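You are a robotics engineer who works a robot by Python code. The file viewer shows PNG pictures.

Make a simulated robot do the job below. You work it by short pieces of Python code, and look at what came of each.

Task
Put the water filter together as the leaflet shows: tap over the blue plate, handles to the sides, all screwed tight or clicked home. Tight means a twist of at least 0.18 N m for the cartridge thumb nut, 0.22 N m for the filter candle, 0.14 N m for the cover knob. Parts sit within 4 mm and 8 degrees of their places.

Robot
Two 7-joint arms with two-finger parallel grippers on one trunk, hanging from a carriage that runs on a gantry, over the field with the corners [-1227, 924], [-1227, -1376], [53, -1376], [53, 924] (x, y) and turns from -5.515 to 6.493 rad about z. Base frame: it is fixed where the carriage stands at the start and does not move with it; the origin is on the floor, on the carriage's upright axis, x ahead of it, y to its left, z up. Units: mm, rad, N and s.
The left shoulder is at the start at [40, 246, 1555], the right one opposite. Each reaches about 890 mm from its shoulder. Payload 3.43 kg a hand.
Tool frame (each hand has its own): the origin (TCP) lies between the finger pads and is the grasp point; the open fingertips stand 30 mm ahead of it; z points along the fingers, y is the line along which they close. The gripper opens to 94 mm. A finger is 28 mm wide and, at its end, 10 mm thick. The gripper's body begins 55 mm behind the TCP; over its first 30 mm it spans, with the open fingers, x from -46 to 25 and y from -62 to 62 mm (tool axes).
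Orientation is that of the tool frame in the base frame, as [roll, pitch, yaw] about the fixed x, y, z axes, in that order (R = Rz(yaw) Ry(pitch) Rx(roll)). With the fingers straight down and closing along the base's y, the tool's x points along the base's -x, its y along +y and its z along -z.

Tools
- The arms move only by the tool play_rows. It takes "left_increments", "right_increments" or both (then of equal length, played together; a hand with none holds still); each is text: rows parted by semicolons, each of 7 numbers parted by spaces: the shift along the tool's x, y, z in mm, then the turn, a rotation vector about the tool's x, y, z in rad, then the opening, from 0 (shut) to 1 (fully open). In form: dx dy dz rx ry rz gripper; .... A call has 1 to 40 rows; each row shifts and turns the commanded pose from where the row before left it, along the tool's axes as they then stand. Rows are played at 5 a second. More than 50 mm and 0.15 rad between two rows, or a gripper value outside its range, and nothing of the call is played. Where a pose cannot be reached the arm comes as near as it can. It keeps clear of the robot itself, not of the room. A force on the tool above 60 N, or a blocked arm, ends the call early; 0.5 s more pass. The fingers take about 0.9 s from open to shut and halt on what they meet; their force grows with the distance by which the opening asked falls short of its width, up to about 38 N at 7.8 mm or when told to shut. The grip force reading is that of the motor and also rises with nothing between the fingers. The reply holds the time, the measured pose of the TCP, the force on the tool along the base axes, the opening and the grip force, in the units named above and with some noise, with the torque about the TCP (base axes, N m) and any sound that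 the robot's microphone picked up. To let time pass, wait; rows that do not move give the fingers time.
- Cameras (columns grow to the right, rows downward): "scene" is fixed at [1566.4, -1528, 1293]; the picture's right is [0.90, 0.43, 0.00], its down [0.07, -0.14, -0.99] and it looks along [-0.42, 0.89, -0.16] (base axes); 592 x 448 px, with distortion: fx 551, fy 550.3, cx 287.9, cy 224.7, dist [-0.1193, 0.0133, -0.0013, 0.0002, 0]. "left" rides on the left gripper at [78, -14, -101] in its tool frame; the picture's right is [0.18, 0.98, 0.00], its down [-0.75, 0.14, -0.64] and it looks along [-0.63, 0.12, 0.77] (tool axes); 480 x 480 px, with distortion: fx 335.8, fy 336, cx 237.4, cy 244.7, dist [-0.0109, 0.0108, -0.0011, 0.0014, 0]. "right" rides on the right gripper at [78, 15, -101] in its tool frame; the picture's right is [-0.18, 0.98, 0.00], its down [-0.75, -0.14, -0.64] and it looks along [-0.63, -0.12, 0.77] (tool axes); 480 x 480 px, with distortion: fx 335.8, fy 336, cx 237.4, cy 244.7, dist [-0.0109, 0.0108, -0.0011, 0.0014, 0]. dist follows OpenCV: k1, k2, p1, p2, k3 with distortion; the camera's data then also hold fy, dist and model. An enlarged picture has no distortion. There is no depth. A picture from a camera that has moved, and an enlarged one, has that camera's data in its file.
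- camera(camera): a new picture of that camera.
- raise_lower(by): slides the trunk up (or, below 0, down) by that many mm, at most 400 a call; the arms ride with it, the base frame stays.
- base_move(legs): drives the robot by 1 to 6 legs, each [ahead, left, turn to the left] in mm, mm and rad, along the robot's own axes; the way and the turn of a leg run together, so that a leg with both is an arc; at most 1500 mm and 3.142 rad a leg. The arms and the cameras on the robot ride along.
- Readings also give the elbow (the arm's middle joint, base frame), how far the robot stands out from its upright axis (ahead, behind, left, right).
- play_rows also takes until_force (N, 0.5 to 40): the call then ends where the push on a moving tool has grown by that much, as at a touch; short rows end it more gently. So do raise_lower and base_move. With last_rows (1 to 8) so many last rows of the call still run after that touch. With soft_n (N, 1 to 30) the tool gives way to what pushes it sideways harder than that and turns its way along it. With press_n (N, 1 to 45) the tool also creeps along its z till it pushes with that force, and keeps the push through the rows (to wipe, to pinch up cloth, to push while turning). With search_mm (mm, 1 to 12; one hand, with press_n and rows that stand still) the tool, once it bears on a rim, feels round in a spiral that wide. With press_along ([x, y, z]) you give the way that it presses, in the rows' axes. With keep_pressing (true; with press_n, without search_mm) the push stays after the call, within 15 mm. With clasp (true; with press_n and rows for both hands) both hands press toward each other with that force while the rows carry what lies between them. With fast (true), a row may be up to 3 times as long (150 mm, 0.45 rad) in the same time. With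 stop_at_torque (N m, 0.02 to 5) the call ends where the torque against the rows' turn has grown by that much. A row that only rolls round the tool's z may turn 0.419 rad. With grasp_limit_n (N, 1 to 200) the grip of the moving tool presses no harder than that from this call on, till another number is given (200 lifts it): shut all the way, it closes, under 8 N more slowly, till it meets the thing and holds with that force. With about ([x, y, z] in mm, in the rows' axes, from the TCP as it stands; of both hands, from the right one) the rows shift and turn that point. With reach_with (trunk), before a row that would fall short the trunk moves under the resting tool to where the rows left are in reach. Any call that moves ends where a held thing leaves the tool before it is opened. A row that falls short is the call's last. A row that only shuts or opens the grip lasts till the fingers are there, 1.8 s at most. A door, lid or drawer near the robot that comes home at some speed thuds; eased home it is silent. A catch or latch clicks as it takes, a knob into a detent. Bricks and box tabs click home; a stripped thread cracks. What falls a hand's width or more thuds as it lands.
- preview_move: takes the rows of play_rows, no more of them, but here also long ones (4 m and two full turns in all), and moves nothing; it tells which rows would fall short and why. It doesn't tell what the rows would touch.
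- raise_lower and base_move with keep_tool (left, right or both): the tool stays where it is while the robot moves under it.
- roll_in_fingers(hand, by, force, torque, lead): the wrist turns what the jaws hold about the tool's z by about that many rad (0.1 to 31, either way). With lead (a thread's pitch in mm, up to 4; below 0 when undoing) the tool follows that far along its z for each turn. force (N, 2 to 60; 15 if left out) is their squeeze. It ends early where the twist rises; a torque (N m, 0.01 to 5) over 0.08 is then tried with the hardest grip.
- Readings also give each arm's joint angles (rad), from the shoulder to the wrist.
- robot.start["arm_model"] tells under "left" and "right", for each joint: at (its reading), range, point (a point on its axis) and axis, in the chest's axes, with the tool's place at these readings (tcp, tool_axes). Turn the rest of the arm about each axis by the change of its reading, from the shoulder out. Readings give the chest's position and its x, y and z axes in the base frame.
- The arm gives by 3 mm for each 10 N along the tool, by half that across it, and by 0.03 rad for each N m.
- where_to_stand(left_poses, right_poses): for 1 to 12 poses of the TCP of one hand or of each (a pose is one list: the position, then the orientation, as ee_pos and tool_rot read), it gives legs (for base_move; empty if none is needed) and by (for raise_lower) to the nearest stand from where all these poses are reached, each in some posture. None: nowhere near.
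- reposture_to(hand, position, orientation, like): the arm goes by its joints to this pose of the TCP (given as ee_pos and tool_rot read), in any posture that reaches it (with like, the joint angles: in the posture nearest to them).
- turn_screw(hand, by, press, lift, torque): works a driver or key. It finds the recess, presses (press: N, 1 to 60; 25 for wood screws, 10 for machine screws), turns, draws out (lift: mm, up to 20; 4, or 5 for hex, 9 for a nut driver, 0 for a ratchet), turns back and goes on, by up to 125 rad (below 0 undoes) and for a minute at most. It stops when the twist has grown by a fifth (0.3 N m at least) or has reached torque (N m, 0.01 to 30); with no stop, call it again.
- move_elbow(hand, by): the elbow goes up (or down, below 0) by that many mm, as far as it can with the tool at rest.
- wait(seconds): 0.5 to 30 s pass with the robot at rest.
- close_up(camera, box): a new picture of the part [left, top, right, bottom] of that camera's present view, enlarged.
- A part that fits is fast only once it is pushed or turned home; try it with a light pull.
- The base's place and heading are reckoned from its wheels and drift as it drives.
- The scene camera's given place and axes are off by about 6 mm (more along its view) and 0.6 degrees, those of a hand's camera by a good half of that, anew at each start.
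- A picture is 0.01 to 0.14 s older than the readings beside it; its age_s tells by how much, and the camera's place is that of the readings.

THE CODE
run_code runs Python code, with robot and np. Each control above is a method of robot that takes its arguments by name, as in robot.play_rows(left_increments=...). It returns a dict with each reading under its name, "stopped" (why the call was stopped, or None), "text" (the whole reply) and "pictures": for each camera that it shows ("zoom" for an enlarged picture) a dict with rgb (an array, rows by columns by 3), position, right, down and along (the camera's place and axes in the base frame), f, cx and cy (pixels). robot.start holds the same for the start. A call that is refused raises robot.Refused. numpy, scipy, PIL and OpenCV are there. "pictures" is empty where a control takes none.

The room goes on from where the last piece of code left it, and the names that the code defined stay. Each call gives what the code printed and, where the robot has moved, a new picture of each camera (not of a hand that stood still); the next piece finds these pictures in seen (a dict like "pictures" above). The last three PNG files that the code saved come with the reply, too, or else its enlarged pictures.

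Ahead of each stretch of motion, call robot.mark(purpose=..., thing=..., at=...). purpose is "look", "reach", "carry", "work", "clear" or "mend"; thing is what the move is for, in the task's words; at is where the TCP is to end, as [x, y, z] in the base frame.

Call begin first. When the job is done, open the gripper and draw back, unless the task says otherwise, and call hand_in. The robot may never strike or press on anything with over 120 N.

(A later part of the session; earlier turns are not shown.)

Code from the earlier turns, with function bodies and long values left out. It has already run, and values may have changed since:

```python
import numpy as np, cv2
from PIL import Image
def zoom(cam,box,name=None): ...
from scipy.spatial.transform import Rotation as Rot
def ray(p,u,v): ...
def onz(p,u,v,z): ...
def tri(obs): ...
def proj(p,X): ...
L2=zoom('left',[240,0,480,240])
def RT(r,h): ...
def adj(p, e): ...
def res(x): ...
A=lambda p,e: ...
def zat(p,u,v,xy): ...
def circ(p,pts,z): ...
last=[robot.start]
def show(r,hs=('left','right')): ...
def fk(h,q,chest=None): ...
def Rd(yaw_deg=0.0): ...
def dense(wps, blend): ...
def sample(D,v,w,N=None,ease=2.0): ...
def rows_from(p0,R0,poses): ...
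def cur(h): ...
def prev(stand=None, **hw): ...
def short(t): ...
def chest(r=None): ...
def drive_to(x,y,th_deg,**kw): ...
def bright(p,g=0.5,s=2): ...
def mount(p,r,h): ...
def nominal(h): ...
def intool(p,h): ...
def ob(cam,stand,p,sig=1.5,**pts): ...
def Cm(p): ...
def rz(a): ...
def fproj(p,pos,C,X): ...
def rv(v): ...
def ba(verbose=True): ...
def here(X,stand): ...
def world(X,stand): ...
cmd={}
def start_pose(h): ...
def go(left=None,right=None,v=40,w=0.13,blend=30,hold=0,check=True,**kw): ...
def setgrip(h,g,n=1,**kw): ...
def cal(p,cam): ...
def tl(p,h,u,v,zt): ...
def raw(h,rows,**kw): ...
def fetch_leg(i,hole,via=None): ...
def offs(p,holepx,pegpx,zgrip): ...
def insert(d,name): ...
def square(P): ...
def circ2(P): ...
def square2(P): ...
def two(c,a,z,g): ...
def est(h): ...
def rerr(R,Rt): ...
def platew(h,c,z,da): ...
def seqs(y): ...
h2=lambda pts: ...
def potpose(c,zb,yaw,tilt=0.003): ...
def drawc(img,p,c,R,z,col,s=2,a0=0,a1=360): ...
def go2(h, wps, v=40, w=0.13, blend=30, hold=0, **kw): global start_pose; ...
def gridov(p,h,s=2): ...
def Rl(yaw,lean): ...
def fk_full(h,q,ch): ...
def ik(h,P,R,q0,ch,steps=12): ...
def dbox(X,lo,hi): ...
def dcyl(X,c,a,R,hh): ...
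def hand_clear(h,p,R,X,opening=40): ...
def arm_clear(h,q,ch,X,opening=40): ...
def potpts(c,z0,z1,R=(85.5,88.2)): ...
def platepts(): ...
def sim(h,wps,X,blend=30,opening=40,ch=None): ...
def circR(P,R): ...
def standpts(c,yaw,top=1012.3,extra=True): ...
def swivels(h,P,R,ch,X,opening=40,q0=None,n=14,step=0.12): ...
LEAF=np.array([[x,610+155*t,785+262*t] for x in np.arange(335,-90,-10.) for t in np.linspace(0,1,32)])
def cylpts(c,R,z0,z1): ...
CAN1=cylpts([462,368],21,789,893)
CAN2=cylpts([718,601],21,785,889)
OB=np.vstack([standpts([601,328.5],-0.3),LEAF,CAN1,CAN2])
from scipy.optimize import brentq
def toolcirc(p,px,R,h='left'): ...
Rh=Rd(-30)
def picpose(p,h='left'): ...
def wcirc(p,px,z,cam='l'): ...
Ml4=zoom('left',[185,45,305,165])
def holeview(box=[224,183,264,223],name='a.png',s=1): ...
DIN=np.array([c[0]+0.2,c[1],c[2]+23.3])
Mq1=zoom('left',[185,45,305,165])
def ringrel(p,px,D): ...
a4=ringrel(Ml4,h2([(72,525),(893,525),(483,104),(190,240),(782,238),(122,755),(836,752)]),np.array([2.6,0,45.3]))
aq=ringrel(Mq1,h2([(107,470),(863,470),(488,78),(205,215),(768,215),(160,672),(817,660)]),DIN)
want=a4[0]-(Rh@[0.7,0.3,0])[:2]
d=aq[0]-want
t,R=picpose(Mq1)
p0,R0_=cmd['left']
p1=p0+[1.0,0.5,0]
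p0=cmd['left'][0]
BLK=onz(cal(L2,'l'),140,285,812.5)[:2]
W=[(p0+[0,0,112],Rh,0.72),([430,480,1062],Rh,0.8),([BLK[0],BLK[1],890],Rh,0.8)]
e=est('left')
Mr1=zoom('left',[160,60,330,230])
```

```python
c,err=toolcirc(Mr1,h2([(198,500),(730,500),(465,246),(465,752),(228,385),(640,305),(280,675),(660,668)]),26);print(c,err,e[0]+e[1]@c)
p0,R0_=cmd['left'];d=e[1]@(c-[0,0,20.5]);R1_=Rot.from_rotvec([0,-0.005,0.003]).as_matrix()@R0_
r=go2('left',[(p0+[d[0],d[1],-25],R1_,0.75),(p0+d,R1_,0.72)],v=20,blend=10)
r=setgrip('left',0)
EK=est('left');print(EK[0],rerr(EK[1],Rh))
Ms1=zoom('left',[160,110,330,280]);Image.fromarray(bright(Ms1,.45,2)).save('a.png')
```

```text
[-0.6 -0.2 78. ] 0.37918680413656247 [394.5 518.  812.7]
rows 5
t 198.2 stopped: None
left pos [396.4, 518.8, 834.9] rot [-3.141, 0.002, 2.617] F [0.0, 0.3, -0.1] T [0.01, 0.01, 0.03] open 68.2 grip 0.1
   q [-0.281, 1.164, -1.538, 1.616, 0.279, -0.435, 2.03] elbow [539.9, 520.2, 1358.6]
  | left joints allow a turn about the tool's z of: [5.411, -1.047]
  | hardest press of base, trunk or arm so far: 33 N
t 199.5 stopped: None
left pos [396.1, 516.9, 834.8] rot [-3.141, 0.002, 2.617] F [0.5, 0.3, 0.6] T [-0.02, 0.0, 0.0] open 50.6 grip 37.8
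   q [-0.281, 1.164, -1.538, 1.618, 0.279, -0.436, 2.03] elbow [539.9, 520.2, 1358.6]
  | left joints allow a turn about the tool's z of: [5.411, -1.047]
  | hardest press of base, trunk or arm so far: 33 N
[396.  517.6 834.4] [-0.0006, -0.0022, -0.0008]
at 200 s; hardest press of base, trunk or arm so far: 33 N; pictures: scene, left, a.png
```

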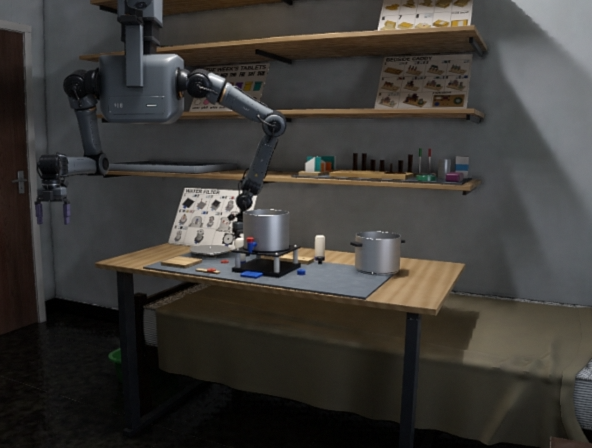

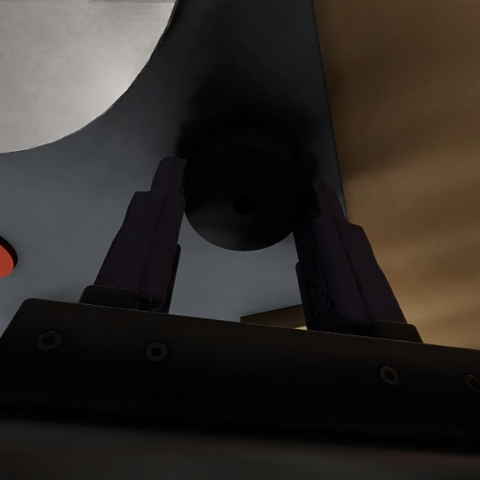

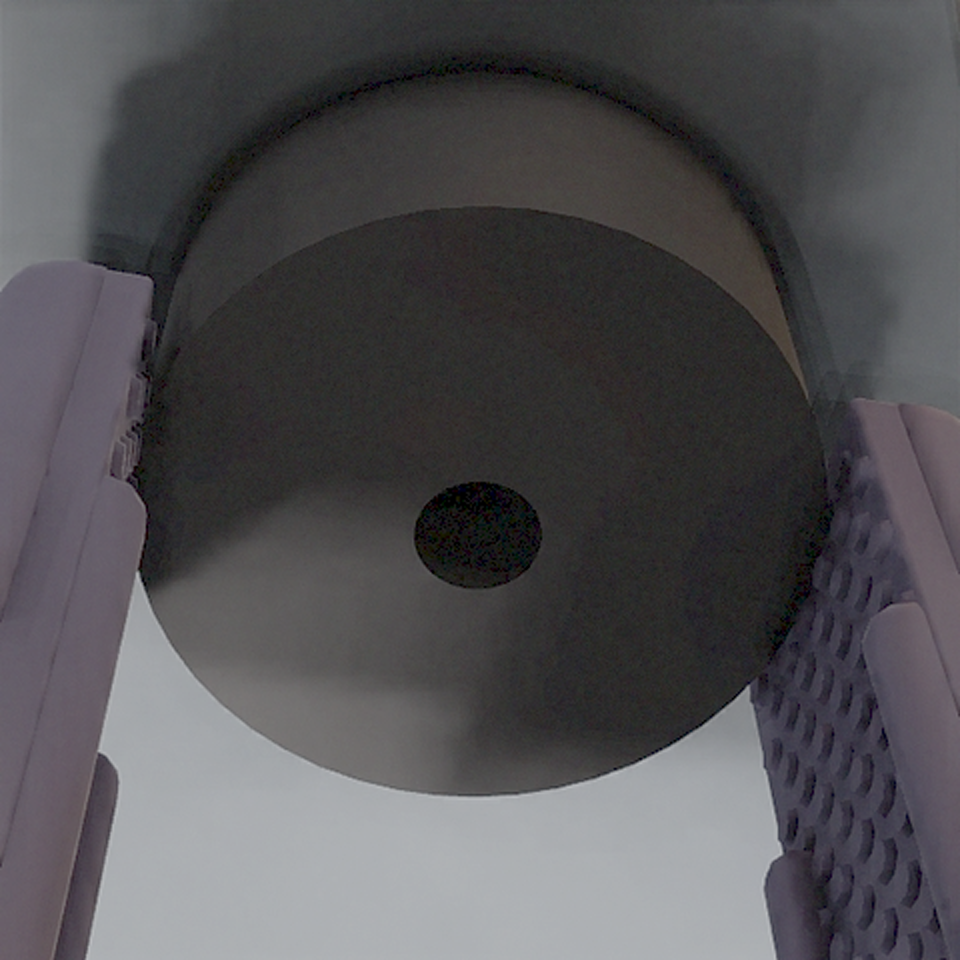

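```python
c,err=toolcirc(Ms1,h2([(485,206),(360,223),(245,283),(180,352),(620,228),(730,295),(805,395),(829,505),(775,660),(650,762),(475,797),(320,770),(200,685),(140,580)]),26);print(c,err)
DIN=np.array([c[0],c[1],c[2]+23.6]);ROD2=np.array([601.3,328.1])
cmd['left']=(EK[0],Rot.from_matrix([EK[1],cmd['left'][1]]).mean().as_matrix())
hov=np.r_[ROD2,977+10]-Rh@DIN
W=[([398,515,910],Rh,0),([440,470,1079],Rh,0),([hov[0],hov[1],1080],Rh,0),(hov,Rh,0)]
print(sim('left',W,OB,blend=[30,60,22],opening=52))
robot.mark(purpose='carry',thing='black disc',at=[hov[0],hov[1],984])
r=go(left=W,blend=[30,60,22],hold=1)
e=est('left');print(e[0]-hov,rerr(e[1],Rh))
Mt1=zoom('left',[185,45,305,165]);Image.fromarray(bright(Mt1,.55,2)).save('a.png')
```

```text
[ 1.4 -0.1 21.9] 0.26899374761408623
{'fore': (159.8, [396.0, 517.0, 841.0]), 'elbow': (295.8, [396.0, 517.0, 841.0]), 'j5': (154.6, [396.0, 517.0, 841.0]), 'j6': (136.0, [396.0, 517.0, 841.0]), 'body': (81.3, [603.0, 327.0, 1033.0]), 'cam': (111.5, [603.0, 327.0, 1033.0]), 'fing': (37.3, [539.0, 383.0, 1080.0])}
rows 16
t 203.0 stopped: None
left pos [602.2, 328.8, 1029.5] rot [-3.141, 0.002, 2.617] F [0.1, -0.8, -1.0] T [0.0, -0.01, 0.01] open 50.6 grip 37.9
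   q [-0.117, 1.74, -0.923, 1.997, -0.532, -0.202, 2.398] elbow [602.4, 478.1, 1541.6]
  | left joints allow a turn about the tool's z of: [5.76, -0.524]
  | hardest press of base, trunk or arm so far: 33 N
[-0.6  1.1 -2.9] [-0.0012, -0.0015, 0.0]
at 203 s; hardest press of base, trunk or arm so far: 33 N; pictures: scene, left, a.png
```

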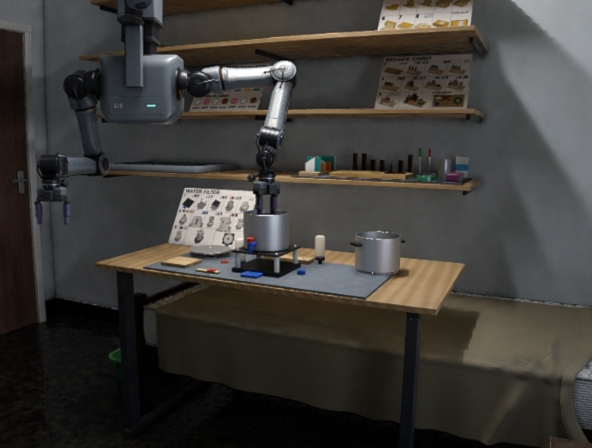

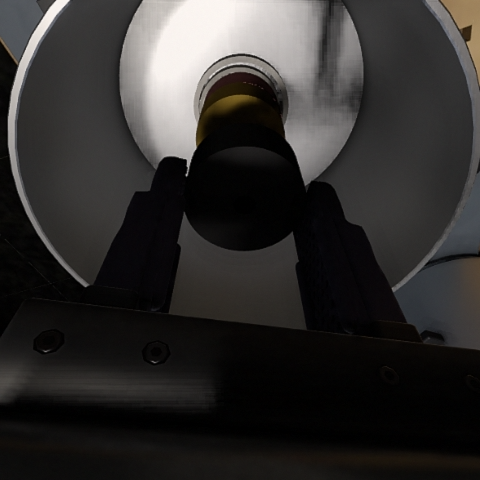

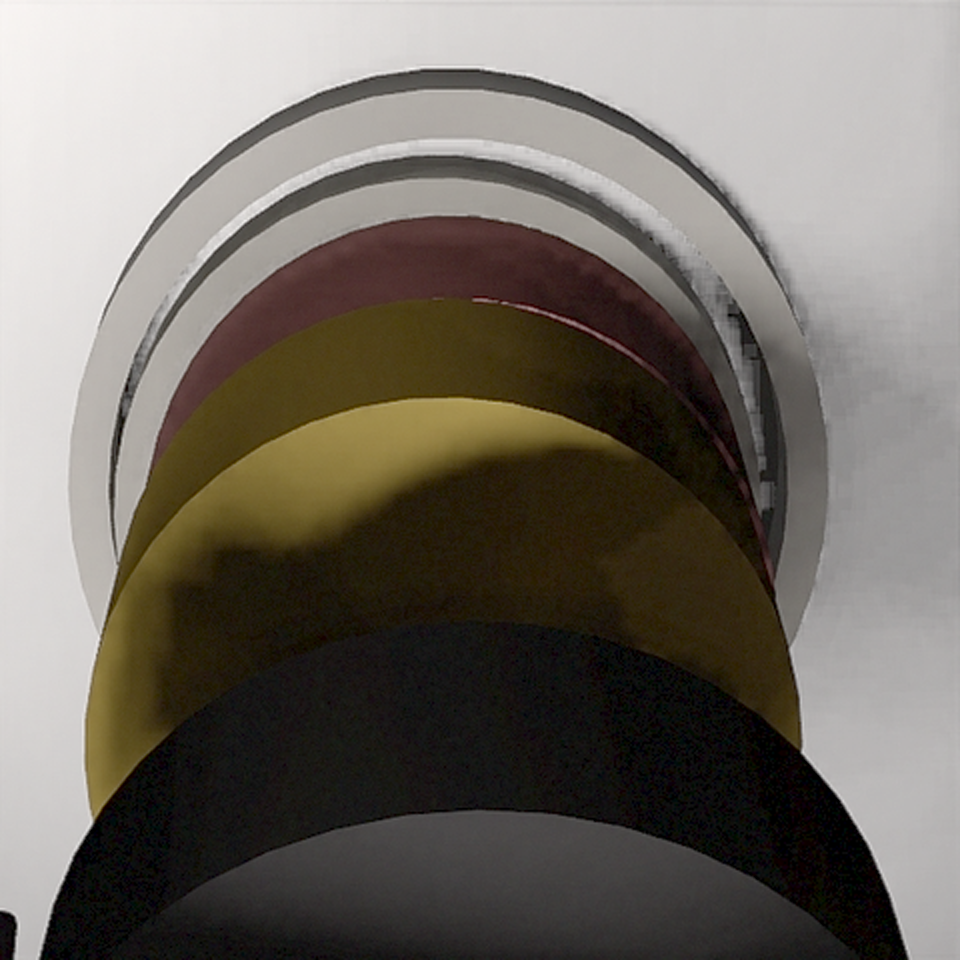

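```python
t,R=picpose(Mt1);m=t+R@DIN
cy=wcirc(Mt1,h2([(85,735),(802,740),(445,397),(200,490),(690,490),(96,820),(775,600),(120,598)]),938.5);print(cy,m)
aq=ringrel(Mt1,h2([(69,482),(829,482),(450,89),(165,228),(732,226),(98,630),(795,650)]),DIN);print(aq,aq[0]-want-[0.0,0])
d=((cy[0]-m[:2])+(aq[0]-want))/2;print(d)
p0,R0_=cmd['left'];p1=p0+[d[0],d[1],0]
robot.mark(purpose='work',thing='black disc',at=[p1[0],p1[1],984])
r=go2('left',[(p1+[0,0,-3],R0_,0),(p1+[0,0,-51],R0_,0)],v=4.5,blend=1.5,until_force=5)
e=est('left');print(e[0]+e[1]@DIN)
holeview([224,184,264,224])
```

```text
(array([601.7, 327. ]), np.float64(26.058107402952874), np.float64(0.17302982112200738)) [600.6 328.9 984.3]
(array([ 1.6, -1.5]), np.float64(33.62687752190795), np.float64(0.2915566047759768)) [ 0.3 -1.8]
[ 0.7 -1.9]
rows 14
t 206.2 stopped: stopped in row 14 (left hand): the force on the tool changed by as much as was asked; the commanded pose now lies on the row's line, as far along as the tool got
left pos [601.9, 327.2, 985.9] rot [3.14, 0.002, 2.617] F [0.1, 0.0, 1.1] T [0.0, 0.0, -0.02] open 50.6 grip 37.9
   q [-0.124, 1.595, -0.908, 1.878, -0.555, -0.241, 2.327] elbow [599.0, 482.9, 1491.6]
  | left joints allow a turn about the tool's z of: [5.236, -0.524]
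  | hardest press of base, trunk or arm so far: 33 N
  | stopped in row 14 (left hand): the force on the tool changed by as much as was asked; the commanded pose now lies on the row's line, as far along as the tool got
[599.8 327.5 940.1]
at 206 s; hardest press of base, trunk or arm so far: 33 N; pictures: scene, left, a.png
```

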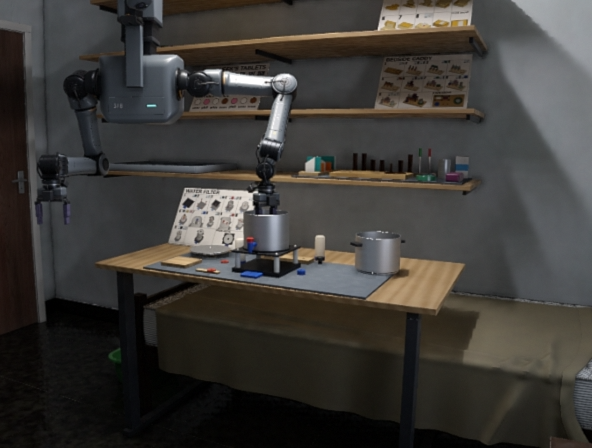

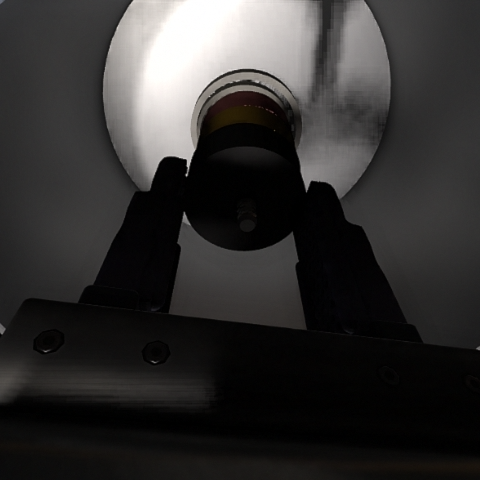

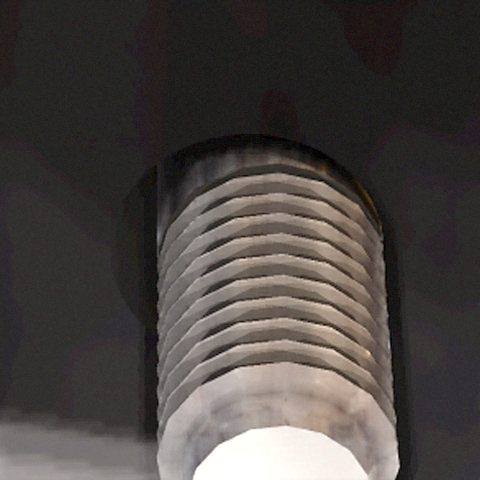

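```python
NUT=np.array([751.5,323.0]);OB=np.vstack([standpts([602,328.5],-0.3),LEAF,CAN1,CAN2,potpts([990,520],789,930)])
for y in(-30,-90,-150,180,150,0,30,90): print(y,{k:round(v) for k,v in hand_clear('left',np.r_[NUT,822],Rd(y),OB,50).items()})
for dz in(0,-60,-120):
    print('trunk',dz);swivels('left',np.r_[NUT,822],Rd(-120),chest()+[0,0,dz,0],OB,50,n=9,step=0.2)
```

```text
-30 {'body': 5, 'cam': 0, 'fing': 17}
-90 {'body': 3, 'cam': 43, 'fing': 9}
-150 {'body': 3, 'cam': 108, 'fing': 17}
180 {'body': 4, 'cam': 124, 'fing': 35}
150 {'body': 3, 'cam': 123, 'fing': 17}
0 {'body': 23, 'cam': 0, 'fing': 35}
30 {'body': 5, 'cam': 0, 'fing': 17}
90 {'body': 3, 'cam': 65, 'fing': 9}
trunk 0
-4 [574.0, 338.0, 1328.0] [0.73, 0.9, -2.35, 0.67, -0.08, 0.42, 1.01] {'fore': 48.0, 'elbow': 250.4, 'j5': 14.7, 'j6': 19.0}
-3 [572.0, 349.0, 1324.0] [0.66, 0.93, -2.07, 0.64, -0.25, 0.4, 0.79] {'fore': 46.9, 'elbow': 245.2, 'j5': 16.4, 'j6': 13.1}
-2 [567.0, 357.0, 1316.0] [0.57, 0.93, -1.8, 0.6, -0.41, 0.37, 0.58] {'fore': 45.9, 'elbow': 236.4, 'j5': 20.2, 'j6': 4.6}
-1 [559.0, 360.0, 1306.0] [0.49, 0.91, -1.52, 0.53, -0.56, 0.31, 0.37] {'fore': 45.9, 'elbow': 225.6, 'j5': 26.1, 'j6': 0.3}
0 [551.0, 356.0, 1295.0] [0.43, 0.87, -1.25, 0.44, -0.68, 0.23, 0.15] {'fore': 47.9, 'elbow': 214.1, 'j5': 34.5, 'j6': 0.1}
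1 [542.0, 343.0, 1285.0] [0.42, 0.8, -1.01, 0.29, -0.77, 0.14, -0.09] {'fore': 50.8, 'elbow': 204.0, 'j5': 44.6, 'j6': 5.2}
2 [538.0, 329.0, 1282.0] [0.44, 0.76, -0.97, 0.2, -0.79, 0.14, -0.17] {'fore': 51.2, 'elbow': 200.1, 'j5': 47.3, 'j6': 8.0}
3 [533.0, 314.0, 1277.0] [0.48, 0.72, -1.06, 0.11, -0.79, 0.21, -0.15] {'fore': 49.4, 'elbow': 195.6, 'j5': 43.6, 'j6': 7.3}
trunk -60
-4 [608.0, 371.0, 1339.0] [0.95, 1.13, -2.28, 1.02, -0.29, 0.28, 0.8] {'fore': 53.4, 'elbow': 259.4, 'j5': 23.6, 'j6': 13.3}
-3 [604.0, 388.0, 1331.0] [0.79, 1.17, -1.98, 1.0, -0.43, 0.24, 0.65] {'fore': 52.2, 'elbow': 249.4, 'j5': 26.7, 'j6': 7.1}
-2 [598.0, 402.0, 1321.0] [0.62, 1.18, -1.67, 0.98, -0.54, 0.19, 0.52] {'fore': 51.7, 'elbow': 238.6, 'j5': 30.7, 'j6': 2.8}
-1 [590.0, 414.0, 1309.0] [0.45, 1.17, -1.36, 0.95, -0.65, 0.13, 0.39] {'fore': 52.1, 'elbow': 226.7, 'j5': 35.6, 'j6': 1.0}
0 [581.0, 424.0, 1295.0] [0.29, 1.14, -1.05, 0.91, -0.75, 0.05, 0.25] {'fore': 53.2, 'elbow': 213.3, 'j5': 41.7, 'j6': 0.0}
1 [570.0, 433.0, 1279.0] [0.15, 1.08, -0.74, 0.88, -0.84, -0.05, 0.1] {'fore': 55.0, 'elbow': 198.0, 'j5': 49.2, 'j6': 0.4}
2 [556.0, 438.0, 1261.0] [0.05, 1.01, -0.44, 0.84, -0.93, -0.19, -0.06] {'fore': 56.4, 'elbow': 180.9, 'j5': 57.3, 'j6': 4.1}
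3 [540.0, 441.0, 1242.0] [-0.01, 0.92, -0.15, 0.81, -0.99, -0.36, -0.23] {'fore': 54.9, 'elbow': 162.9, 'j5': 59.5, 'j6': 10.5}
4 [522.0, 440.0, 1221.0] [-0.04, 0.82, 0.12, 0.79, -1.02, -0.55, -0.41] {'fore': 48.3, 'elbow': 144.7, 'j5': 52.6, 'j6': 15.0}
5 [502.0, 435.0, 1201.0] [-0.05, 0.71, 0.38, 0.8, -1.01, -0.75, -0.61] {'fore': 36.6, 'elbow': 127.2, 'j5': 37.7, 'j6': 14.4}
6 [479.0, 425.0, 1180.0] [-0.03, 0.6, 0.61, 0.83, -0.95, -0.94, -0.82] {'fore': 20.5, 'elbow': 111.2, 'j5': 17.5, 'j6': 7.4}
7 [456.0, 410.0, 1162.0] [-0.01, 0.48, 0.8, 0.89, -0.83, -1.1, -1.07] {'fore': 2.4, 'elbow': 99.0, 'j5': 0.0, 'j6': 0.7}
8 [436.0, 391.0, 1148.0] [0.03, 0.39, 0.92, 0.95, -0.64, -1.22, -1.33] {'fore': 0.0, 'elbow': 92.2, 'j5': 0.0, 'j6': 0.2}
trunk -120
-5 [620.0, 400.0, 1335.0] [1.27, 1.29, -2.45, 1.25, -0.41, 0.21, 0.73] {'fore': 54.3, 'elbow': 253.2, 'j5': 27.9, 'j6': 10.5}
-4 [615.0, 416.0, 1326.0] [1.07, 1.33, -2.14, 1.24, -0.52, 0.18, 0.64] {'fore': 53.4, 'elbow': 243.5, 'j5': 30.6, 'j6': 6.6}
-3 [611.0, 428.0, 1317.0] [0.85, 1.35, -1.84, 1.22, -0.59, 0.14, 0.56] {'fore': 53.1, 'elbow': 234.9, 'j5': 33.1, 'j6': 4.0}
-2 [606.0, 438.0, 1308.0] [0.62, 1.35, -1.53, 1.21, -0.66, 0.11, 0.49] {'fore': 53.1, 'elbow': 226.4, 'j5': 35.7, 'j6': 2.4}
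-1 [600.0, 447.0, 1298.0] [0.39, 1.34, -1.22, 1.2, -0.73, 0.07, 0.42] {'fore': 53.4, 'elbow': 217.2, 'j5': 38.7, 'j6': 1.2}
0 [593.0, 457.0, 1285.0] [0.17, 1.31, -0.91, 1.18, -0.81, 0.01, 0.35] {'fore': 54.1, 'elbow': 206.0, 'j5': 42.6, 'j6': 0.2}
1 [583.0, 467.0, 1268.0] [-0.01, 1.25, -0.6, 1.15, -0.9, -0.07, 0.25] {'fore': 55.6, 'elbow': 191.0, 'j5': 47.8, 'j6': 0.0}
2 [568.0, 475.0, 1245.0] [-0.13, 1.16, -0.3, 1.12, -1.0, -0.18, 0.12] {'fore': 57.7, 'elbow': 170.7, 'j5': 54.8, 'j6': 0.8}
3 [549.0, 480.0, 1215.0] [-0.19, 1.04, -0.03, 1.08, -1.11, -0.35, -0.03] {'fore': 56.7, 'elbow': 145.5, 'j5': 61.1, 'j6': 3.4}
4 [527.0, 476.0, 1184.0] [-0.19, 0.9, 0.22, 1.05, -1.19, -0.55, -0.18] {'fore': 49.5, 'elbow': 118.4, 'j5': 60.6, 'j6': 8.6}
5 [504.0, 463.0, 1154.0] [-0.15, 0.76, 0.46, 1.02, -1.25, -0.77, -0.35] {'fore': 36.1, 'elbow': 92.3, 'j5': 52.6, 'j6': 14.0}
6 [481.0, 444.0, 1128.0] [-0.09, 0.63, 0.68, 1.02, -1.25, -1.0, -0.53] {'fore': 17.9, 'elbow': 69.7, 'j5': 38.7, 'j6': 15.2}
7 [459.0, 420.0, 1106.0] [-0.03, 0.51, 0.88, 1.05, -1.19, -1.21, -0.75] {'fore': 0.0, 'elbow': 53.9, 'j5': 20.8, 'j6': 10.3}
8 [438.0, 397.0, 1090.0] [0.02, 0.4, 1.01, 1.11, -1.04, -1.35, -1.0] {'fore': 0.0, 'elbow': 48.0, 'j5': 0.4, 'j6': 2.2}
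at 206 s; hardest press of base, trunk or arm so far: 33 N; pictures: none, as the robot has not moved
```

```python
Rn=Rl(-180,-7);pn=np.r_[NUT,799.5]-25*Rn[:,2];print(pn,{k:round(v) for k,v in hand_clear('left',pn,Rn,OB,50).items()})
swivels('left',pn,Rn,chest()+[0,0,-110,0],OB,50,n=6,step=0.2,q0=ik('left',np.array([760,323,1000]),Rd(-110),last[0]['left_joint angles'],chest())[0])
robot.mark(purpose='clear',thing='black disc',at=[602,327,1060])
r=setgrip('left',0.7)
e=est('left');cmd['left']=(e[0],Rot.from_matrix([e[1],R0_]).mean().as_matrix());p0=cmd['left'][0]
Mu1=zoom('left',[150,90,340,280]);Image.fromarray(bright(Mu1,.5,2)).save('a.png')
W=[(p0+[0,0,80],Rd(-50),0.7),([700,323,1066],Rl(-125,-3),0.65),([775,323,1040],Rn,0.6)]
print(sim('left',W,OB,blend=[20,40],opening=66))
robot.mark(purpose='reach',thing='thumb nut',at=list(pn))
r=go(left=W,blend=[20,40],w=0.145)
```

```text
[754.5 323.  824.3] {'body': 17, 'cam': 114, 'fing': 35}
-5 [620.0, 372.0, 1332.0] [1.25, 1.19, -2.54, 1.1, -0.35, 0.45, -0.25] {'fore': 57.2, 'elbow': 251.7, 'j5': 37.6, 'j6': 38.9}
-4 [617.0, 389.0, 1322.0] [1.09, 1.24, -2.25, 1.08, -0.5, 0.41, -0.39] {'fore': 58.7, 'elbow': 240.8, 'j5': 40.0, 'j6': 33.3}
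-3 [612.0, 402.0, 1312.0] [0.91, 1.26, -1.94, 1.05, -0.63, 0.36, -0.5] {'fore': 61.1, 'elbow': 229.8, 'j5': 43.6, 'j6': 29.6}
-2 [607.0, 412.0, 1301.0] [0.71, 1.27, -1.64, 1.02, -0.74, 0.31, -0.61] {'fore': 64.3, 'elbow': 218.4, 'j5': 48.1, 'j6': 27.1}
-1 [601.0, 421.0, 1288.0] [0.52, 1.25, -1.33, 0.99, -0.84, 0.24, -0.71] {'fore': 68.3, 'elbow': 205.9, 'j5': 53.5, 'j6': 25.8}
0 [593.0, 429.0, 1274.0] [0.35, 1.22, -1.02, 0.95, -0.95, 0.15, -0.83] {'fore': 72.4, 'elbow': 191.6, 'j5': 60.3, 'j6': 25.3}
1 [584.0, 434.0, 1256.0] [0.21, 1.16, -0.71, 0.9, -1.05, 0.04, -0.95] {'fore': 75.2, 'elbow': 174.9, 'j5': 68.7, 'j6': 26.2}
2 [572.0, 438.0, 1237.0] [0.11, 1.09, -0.42, 0.85, -1.15, -0.12, -1.08] {'fore': 75.2, 'elbow': 155.8, 'j5': 78.2, 'j6': 28.5}
3 [559.0, 438.0, 1216.0] [0.05, 1.0, -0.13, 0.8, -1.23, -0.31, -1.22] {'fore': 71.2, 'elbow': 135.7, 'j5': 85.6, 'j6': 31.9}
4 [545.0, 435.0, 1195.0] [0.03, 0.9, 0.14, 0.76, -1.28, -0.54, -1.35] {'fore': 62.5, 'elbow': 115.6, 'j5': 83.8, 'j6': 35.0}
5 [530.0, 428.0, 1175.0] [0.03, 0.8, 0.4, 0.75, -1.31, -0.78, -1.49] {'fore': 49.3, 'elbow': 96.2, 'j5': 73.7, 'j6': 36.7}
t 207.0 stopped: None
left pos [603.1, 327.9, 984.6] rot [3.14, 0.002, 2.617] F [-0.3, -0.3, 0.1] T [-0.01, 0.02, 0.02] open 65.6 grip 0.0
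   q [-0.124, 1.595, -0.908, 1.876, -0.553, -0.239, 2.325] elbow [600.2, 483.2, 1491.7]
  | left joints allow a turn about the tool's z of: [5.236, -0.524]
  | hardest press of base, trunk or arm so far: 33 N
{'fore': (223.4, [602.0, 327.0, 991.0]), 'elbow': (348.2, [775.0, 323.0, 1040.0]), 'j5': (195.6, [602.0, 327.0, 991.0]), 'j6': (131.9, [602.0, 327.0, 991.0]), 'body': (45.0, [602.0, 327.0, 991.0]), 'cam': (69.4, [602.0, 327.0, 991.0]), 'fing': (15.5, [730.0, 323.0, 1056.0])}
rows 21
t 211.8 stopped: None
left pos [775.4, 322.5, 1042.1] rot [-3.141, 0.127, 0.003] F [-0.7, 1.1, 0.8] T [0.03, 0.01, 0.01] open 56.8 grip 0.1
   q [-0.002, 1.347, -0.387, 1.133, -1.223, 0.042, -0.857] elbow [594.8, 464.7, 1430.4]
  | left joints allow a turn about the tool's z of: [2.269, -4.014]
  | hardest press of base, trunk or arm so far: 33 N
at 212 s; hardest press of base, trunk or arm so far: 33 N; pictures: scene, left, a.png
```

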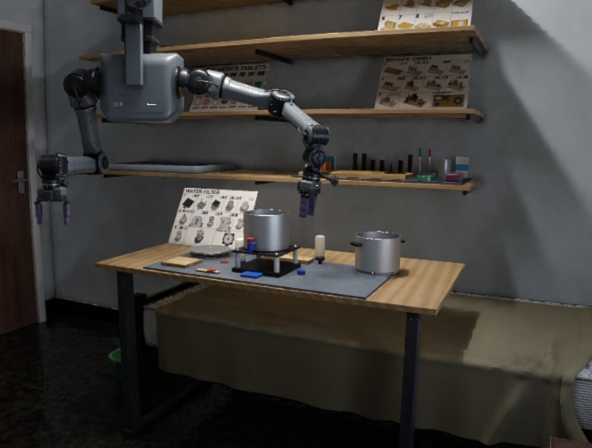

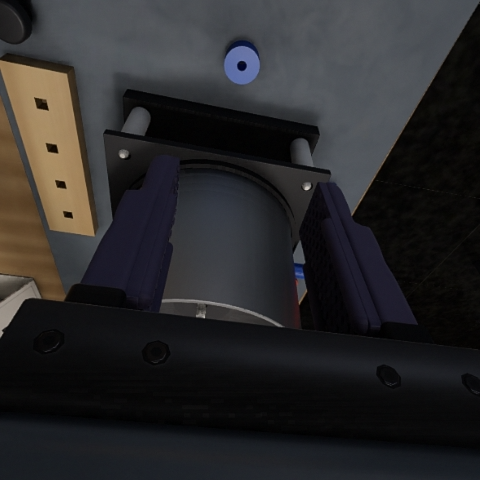

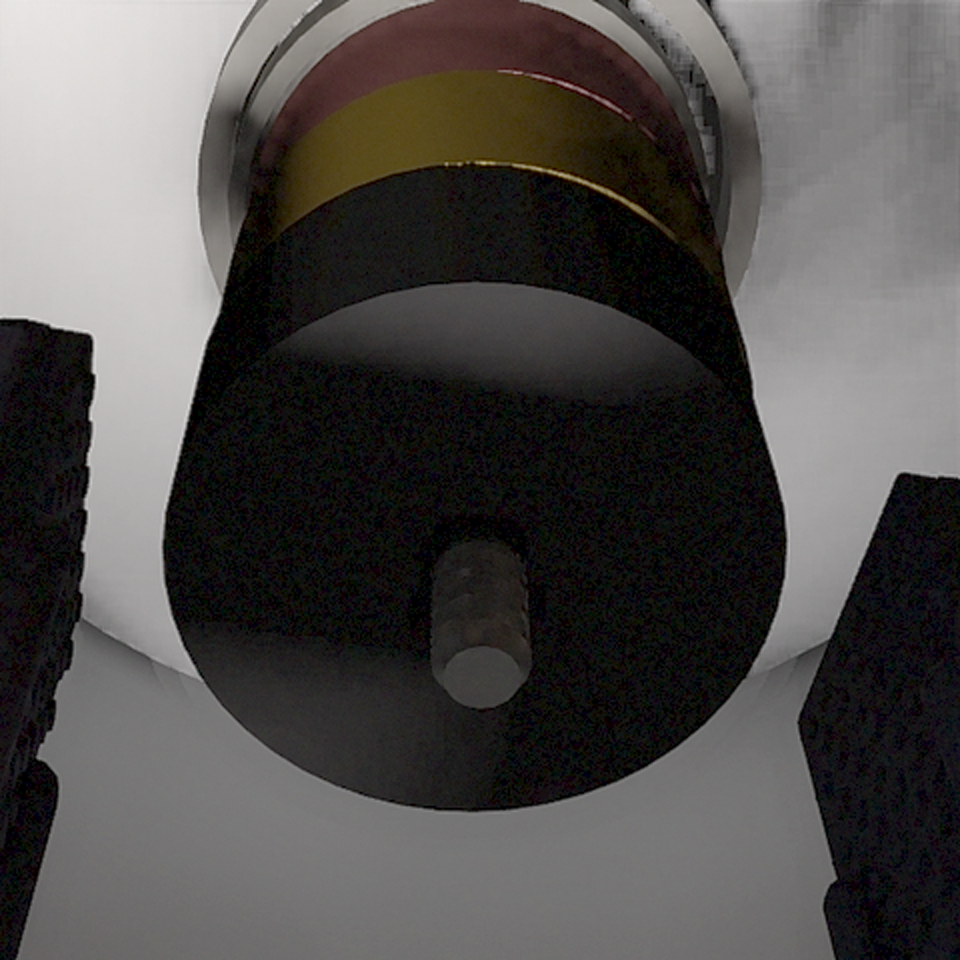

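```python
r=robot.raise_lower(by=-112);show(r,('left',));print(r['chest position'])
e=est('left');cmd['left']=(e[0],Rot.from_matrix([e[1],cmd['left'][1]]).mean().as_matrix());print(e[0],arm_clear('left',r['left_joint angles'],chest(),OB,56))
Mv0=robot.camera(camera='left')['pictures']['left'];Image.fromarray(bright(Mv0,.45,2)).save('a.png')
Mv1=zoom('left',[190,50,300,160]);Image.fromarray(bright(Mv1,.6,1)).save('b.png')
```

```text
t 213.7 stopped: None
left pos [775.2, 322.9, 929.8] rot [-3.141, 0.126, -0.005] F [0.0, 0.2, 1.1] T [-0.01, 0.02, 0.03] open 56.8 grip 0.0
   q [-0.005, 1.342, -0.375, 1.127, -1.23, 0.031, -0.871] elbow [594.0, 468.3, 1316.4]
  | hardest press of base, trunk or arm so far: 33 N
[49.9, 277.0, 1406.0]
[775.1 322.9 929.9] {'fore': 171.8, 'elbow': 240.0, 'j5': 166.4, 'j6': 94.4, 'body': 45.8, 'cam': 140.8, 'fing': 61.5}
at 214 s; hardest press of base, trunk or arm so far: 33 N; pictures: scene, right, left, a.png, b.png
```

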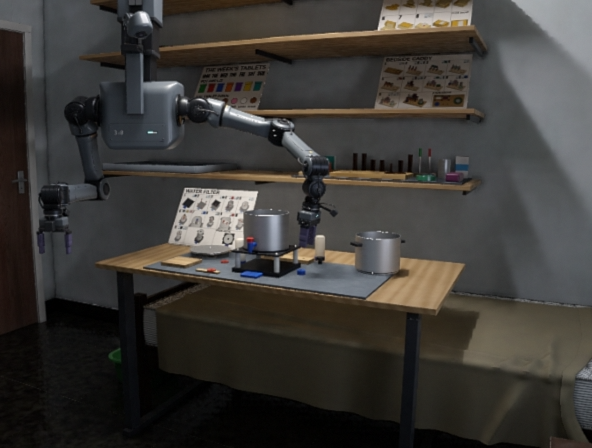

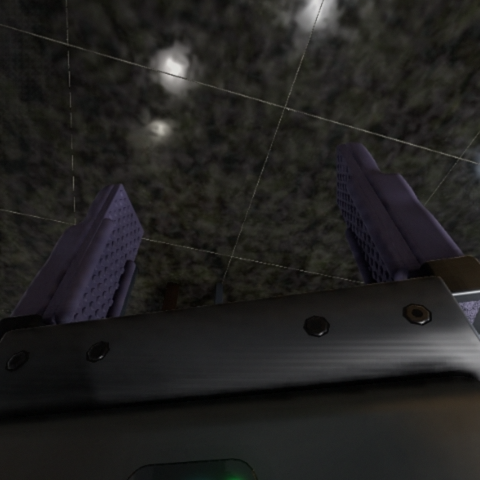

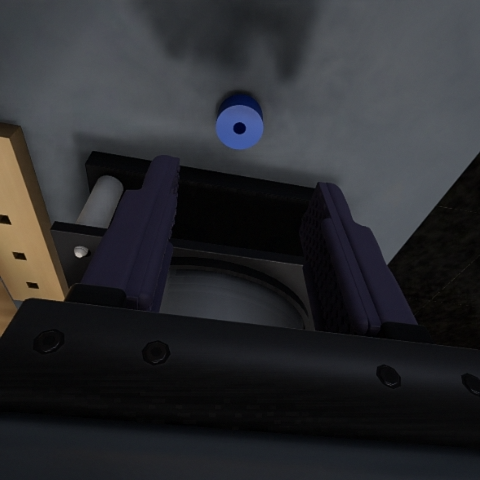

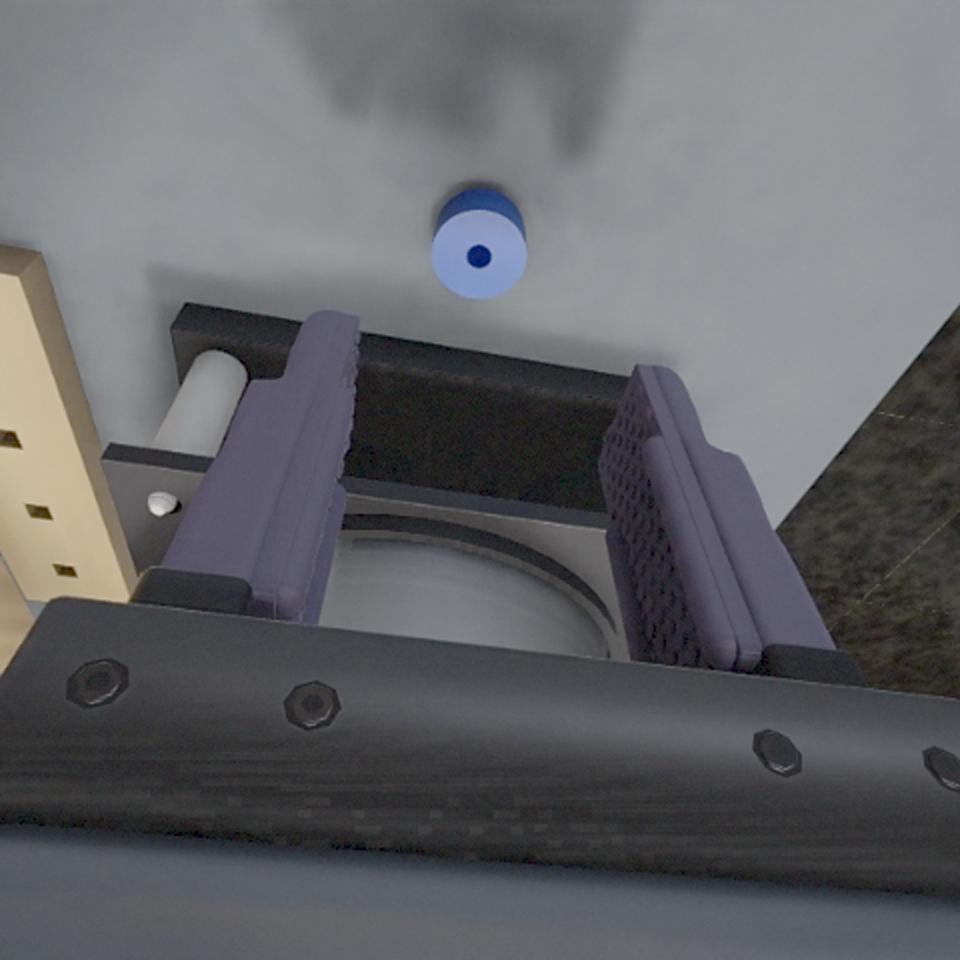

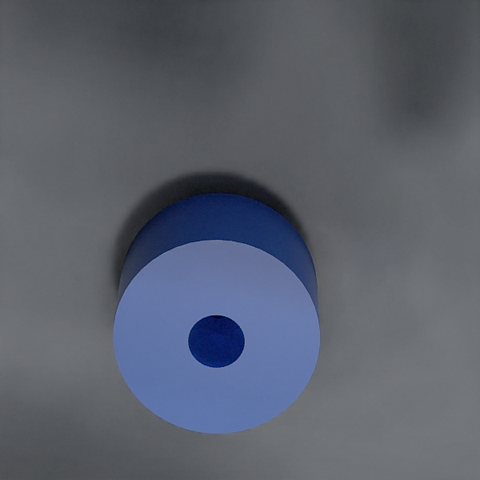

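```python
nP=[(113,335),(320,335),(217,240),(217,434),(143,267),(291,268),(143,404),(291,404)]
c=wcirc(Mv1,nP,804.6);print(c,wcirc(Mv1,[(188,341),(245,341),(217,315),(217,368)],804.6))
NUT=c[0];pn=np.r_[NUT,799.3]-24.5*Rn[:,2]
r=go(left=[(pn+[5,0,34],Rn,0.55)],v=22)
e=est('left');print(e[0]-pn,rerr(e[1],Rn),arm_clear('left',r['left_joint angles'],chest(),OB,52))
Mv2=zoom('left',[185,100,305,220]);Image.fromarray(bright(Mv2,.6,1)).save('b.png')
```

```text
(array([752.5, 323.4]), np.float64(16.08801548217052), np.float64(0.14590031832144845)) (array([752.4, 323.4]), np.float64(4.416132601174385), np.float64(0.008673163769113756))
rows 6
t 215.6 stopped: None
left pos [759.9, 323.0, 858.4] rot [-3.139, 0.128, 0.0] F [-0.2, -1.7, -0.6] T [-0.03, 0.01, 0.0] open 55.8 grip 0.1
   q [0.089, 1.183, -0.473, 0.962, -1.155, -0.045, -0.974] elbow [584.5, 450.5, 1268.2]
  | left joints allow a turn about the tool's z of: [2.269, -6.283]
  | hardest press of base, trunk or arm so far: 33 N
[ 4.1  0.3 34.4] [0.0037, 0.0056, -0.0005] {'fore': 105.8, 'elbow': 187.7, 'j5': 102.9, 'j6': 37.6, 'body': 31.1, 'cam': 113.6, 'fing': 44.2}
at 216 s; hardest press of base, trunk or arm so far: 33 N; pictures: scene, left, b.png
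```

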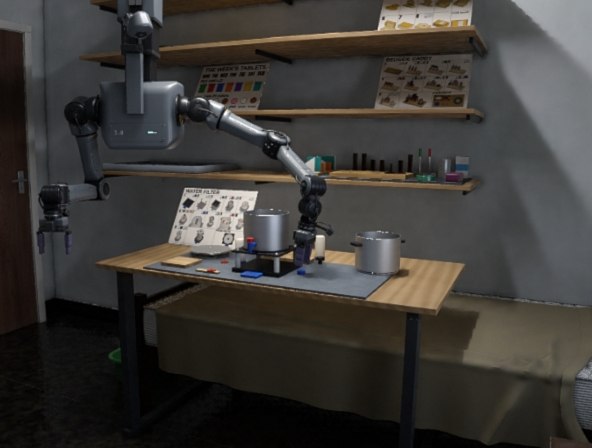

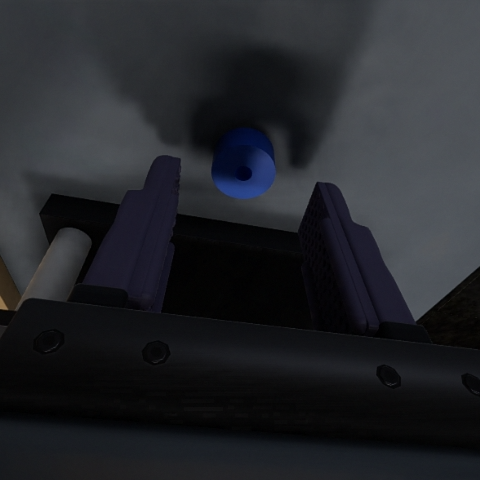

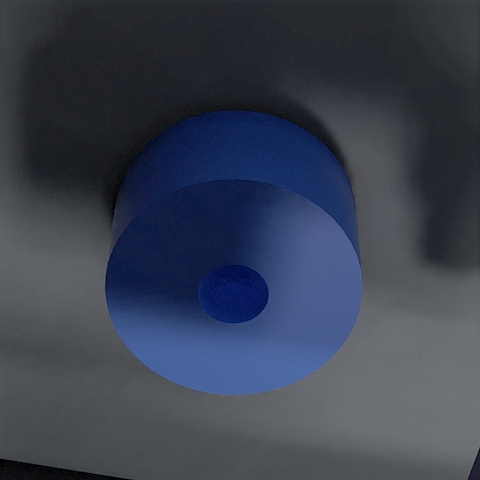

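```python
c=wcirc(Mv2,[(105,287),(363,287),(234,179),(234,396),(143,210),(325,210),(143,365),(325,365)],804.6);print(c)
NUT=c[0];pn=np.r_[NUT,799.3]-24.5*Rn[:,2];p0,R0_=cmd['left'];d=pn-e[0]
r=go2('left',[(p0+d*[1,1,0.5],R0_,0.5),(p0+d,R0_,0.48)],v=14,blend=8)
r=setgrip('left',0)
EN=est('left');print(EN[0]-pn,rerr(EN[1],Rn),arm_clear('left',r['left_joint angles'],chest(),OB,32))
Mw1=zoom('left',[185,130,305,250]);Image.fromarray(bright(Mw1,.5,2)).save('b.png')
r=go2('left',[(cmd['left'][0]+[12,0,95],R0_,0)],v=25)
print(arm_clear('left',r['left_joint angles'],chest(),OB,32))
```

```text
(array([751.6, 324.5]), np.float64(16.112212400830703), np.float64(0.10552083669263723))
rows 5
t 216.9 stopped: None
left pos [754.6, 324.4, 825.0] rot [-3.139, 0.128, 0.0] F [-0.4, 0.2, -0.5] T [0.0, -0.01, -0.01] open 44.9 grip 0.1
   q [0.147, 1.103, -0.529, 0.843, -1.114, -0.059, -1.047] elbow [578.1, 431.1, 1242.3]
  | left joints allow a turn about the tool's z of: [2.269, -6.283]
  | hardest press of base, trunk or arm so far: 33 N
t 218.0 stopped: None
left pos [754.5, 324.4, 824.9] rot [-3.139, 0.128, 0.0] F [-0.7, -0.1, 0.0] T [-0.02, 0.01, 0.0] open 30.1 grip 37.6
   q [0.145, 1.105, -0.529, 0.845, -1.114, -0.059, -1.045] elbow [578.1, 431.1, 1242.3]
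  | left joints allow a turn about the tool's z of: [2.269, -6.283]
  | hardest press of base, trunk or arm so far: 33 N
[-0.7 -0.3  1.1] [0.0021, 0.0054, 0.0002] {'fore': 76.0, 'elbow': 164.0, 'j5': 75.3, 'j6': 27.7, 'body': 16.6, 'cam': 112.4, 'fing': 33.8}
rows 6
t 219.8 stopped: None
left pos [767.4, 322.2, 917.4] rot [-3.139, 0.128, 0.0] F [-0.2, 0.2, -0.7] T [0.0, -0.01, -0.01] open 30.1 grip 38.2
   q [-0.017, 1.335, -0.398, 1.141, -1.196, 0.033, -0.848] elbow [593.8, 467.8, 1313.1]
  | left joints allow a turn about the tool's z of: [2.269, -4.014]
  | hardest press of base, trunk or arm so far: 33 N
{'fore': 158.2, 'elbow': 236.8, 'j5': 152.3, 'j6': 80.9, 'body': 38.6, 'cam': 136.4, 'fing': 50.2}
at 220 s; hardest press of base, trunk or arm so far: 33 N; pictures: scene, left, b.png
```

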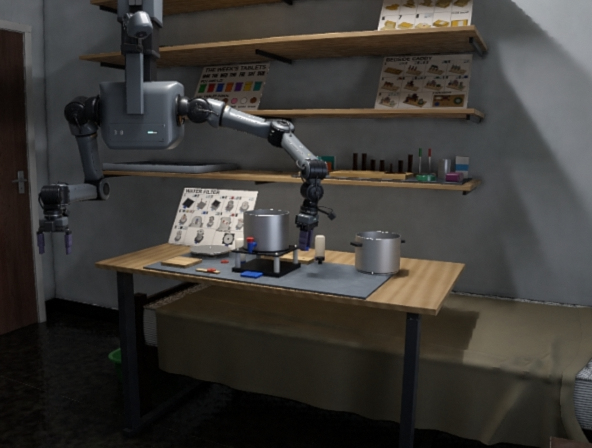

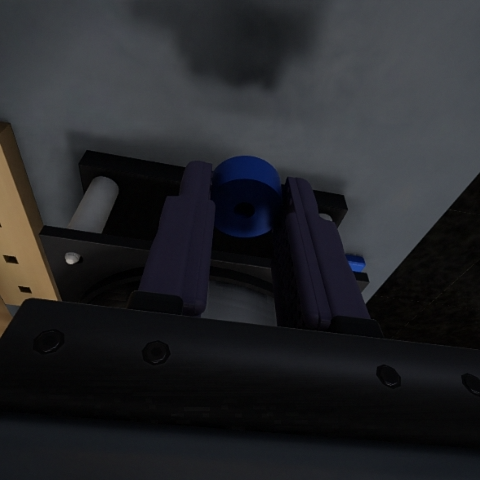

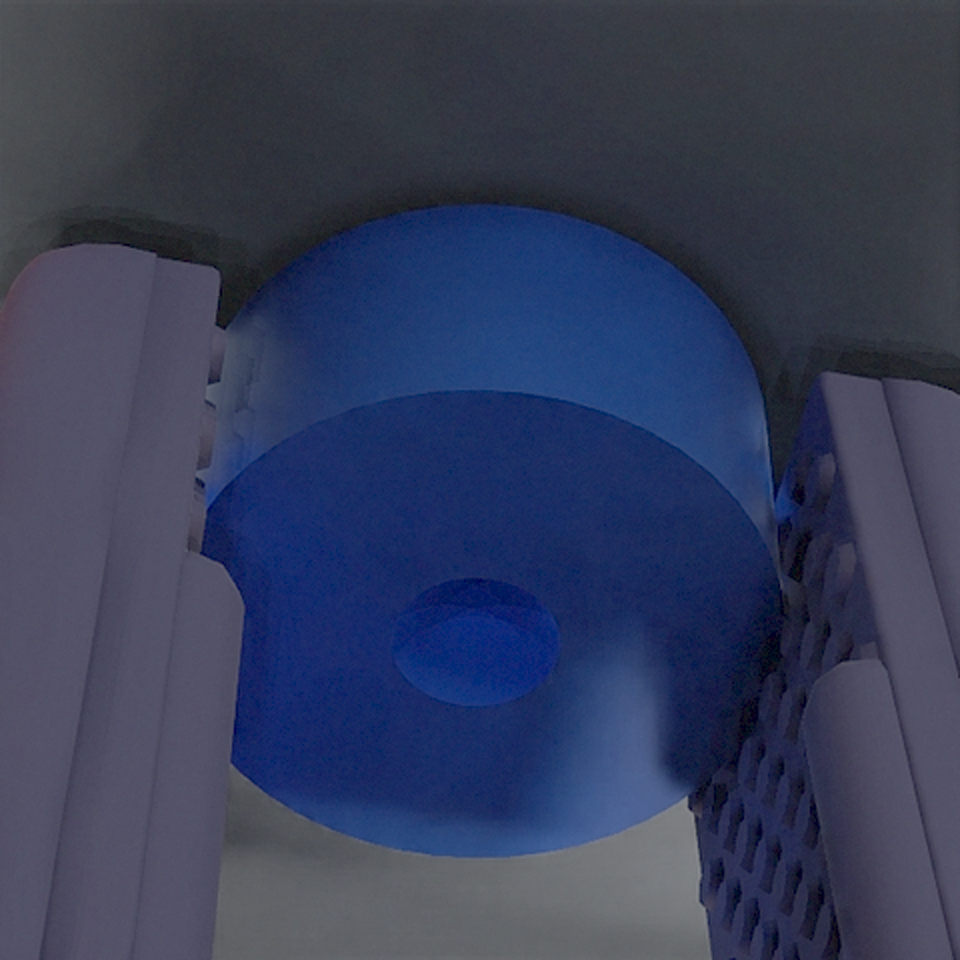

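```python
c=wcirc(Mw1,h2([(480,390),(340,410),(240,468),(205,505),(610,413),(720,480),(775,560),(690,795),(590,843),(480,857),(350,836),(235,767)]),804.6);print(c)
t,R=picpose(Mw1);Rg=Rot.from_matrix([R,cur('left')[1]]).mean().as_matrix()
NTOP=R.T@(np.r_[c[0],804.6]-t);NAX=Rg.T@np.array([0,0,-1.]);print(NTOP,NAX*100,t)
zz=brentq(lambda z:wcirc(Mw1,h2([(480,390),(340,410),(240,468),(205,505),(610,413),(720,480),(775,560),(690,795),(590,843),(480,857),(350,836),(235,767)]),z)[1]-16,790,820);print(zz)
NBOT=NTOP+NAX*16
LEAN=Rd(-180).T@Rg   # hand relative to the upright nut
def nutpose(c,zb,yaw,g=0):
    R=Rd(yaw)@LEAN;return (np.array([c[0],c[1],zb])-R@NBOT,R,g)
ROD2=np.array([601.2,327.6])
W=[nutpose([765,323],1030,-150),nutpose(ROD2+[30,0],1032,-45),nutpose(ROD2,987,-15)]
print(sim('left',W,OB,blend=[40,25],opening=32))
print(robot.preview_move(left_increments=rows_from(*start_pose('left'),W+[nutpose(ROD2,975-i,-15-45*i) for i in range(7)]))['text'])
```

```text
(array([750.7, 323.8]), np.float64(16.230998033293602), np.float64(0.10776252891128735))
[ 0.   0.1 20.1] [12.7  0.2 99.2] [753.2 323.9 824.6]
806.1149577213295
{'fore': (162.4, [767.0, 324.0, 924.0]), 'elbow': (244.2, [767.0, 324.0, 924.0]), 'j5': (156.3, [767.0, 324.0, 924.0]), 'j6': (85.3, [767.0, 324.0, 924.0]), 'body': (37.5, [767.0, 324.0, 943.0]), 'cam': (91.1, [599.0, 328.0, 1023.0]), 'fing': (23.1, [708.0, 326.0, 1067.0])}
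every row is in reach
at 220 s; hardest press of base, trunk or arm so far: 33 N; pictures: scene
```

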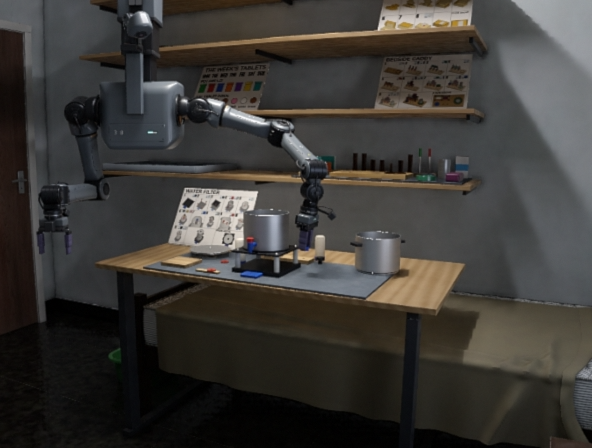

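```python
c=wcirc(Mw1,h2([(480,390),(340,410),(240,468),(205,505),(610,413),(720,480),(775,560),(690,795),(590,843),(480,857),(350,836),(235,767)]),805.8)
NTOP=R.T@(np.r_[c[0],805.8]-t);NBOT=NTOP+NAX*16.3;print(NTOP,NBOT)
W=[nutpose([765,323],1032,-150),nutpose(ROD2+[30,0],1034,-45),nutpose(ROD2,987,-15)]
robot.mark(purpose='carry',thing='thumb nut',at=list(nutpose(ROD2,977,-15)[0]))
r=go(left=W,blend=[40,25],w=0.145,hold=1)
e=est('left');print(e[0]+e[1]@NBOT,e[1]@NAX*100)
Mx1=zoom('left',[170,80,330,240]);Image.fromarray(bright(Mx1,.45,2)).save('a.png')
```

```text
[ 0.9 -0.1 18.8] [ 3.  -0.1 35. ]
rows 23
t 224.6 stopped: None
left pos [599.6, 328.9, 1021.7] rot [-3.141, 0.125, 2.879] F [-0.6, -0.3, -0.6] T [-0.04, 0.0, 0.02] open 30.1 grip 37.9
   q [0.492, 1.972, -1.314, 2.276, -0.682, -0.281, 2.695] elbow [558.6, 530.2, 1502.1]
  | left joints allow a turn about the tool's z of: [5.76, -0.349]
  | hardest press of base, trunk or arm so far: 33 N
[601.  327.8 987. ] [  -0.2    0.2 -100. ]
at 225 s; hardest press of base, trunk or arm so far: 33 N; pictures: scene, left, a.png
```

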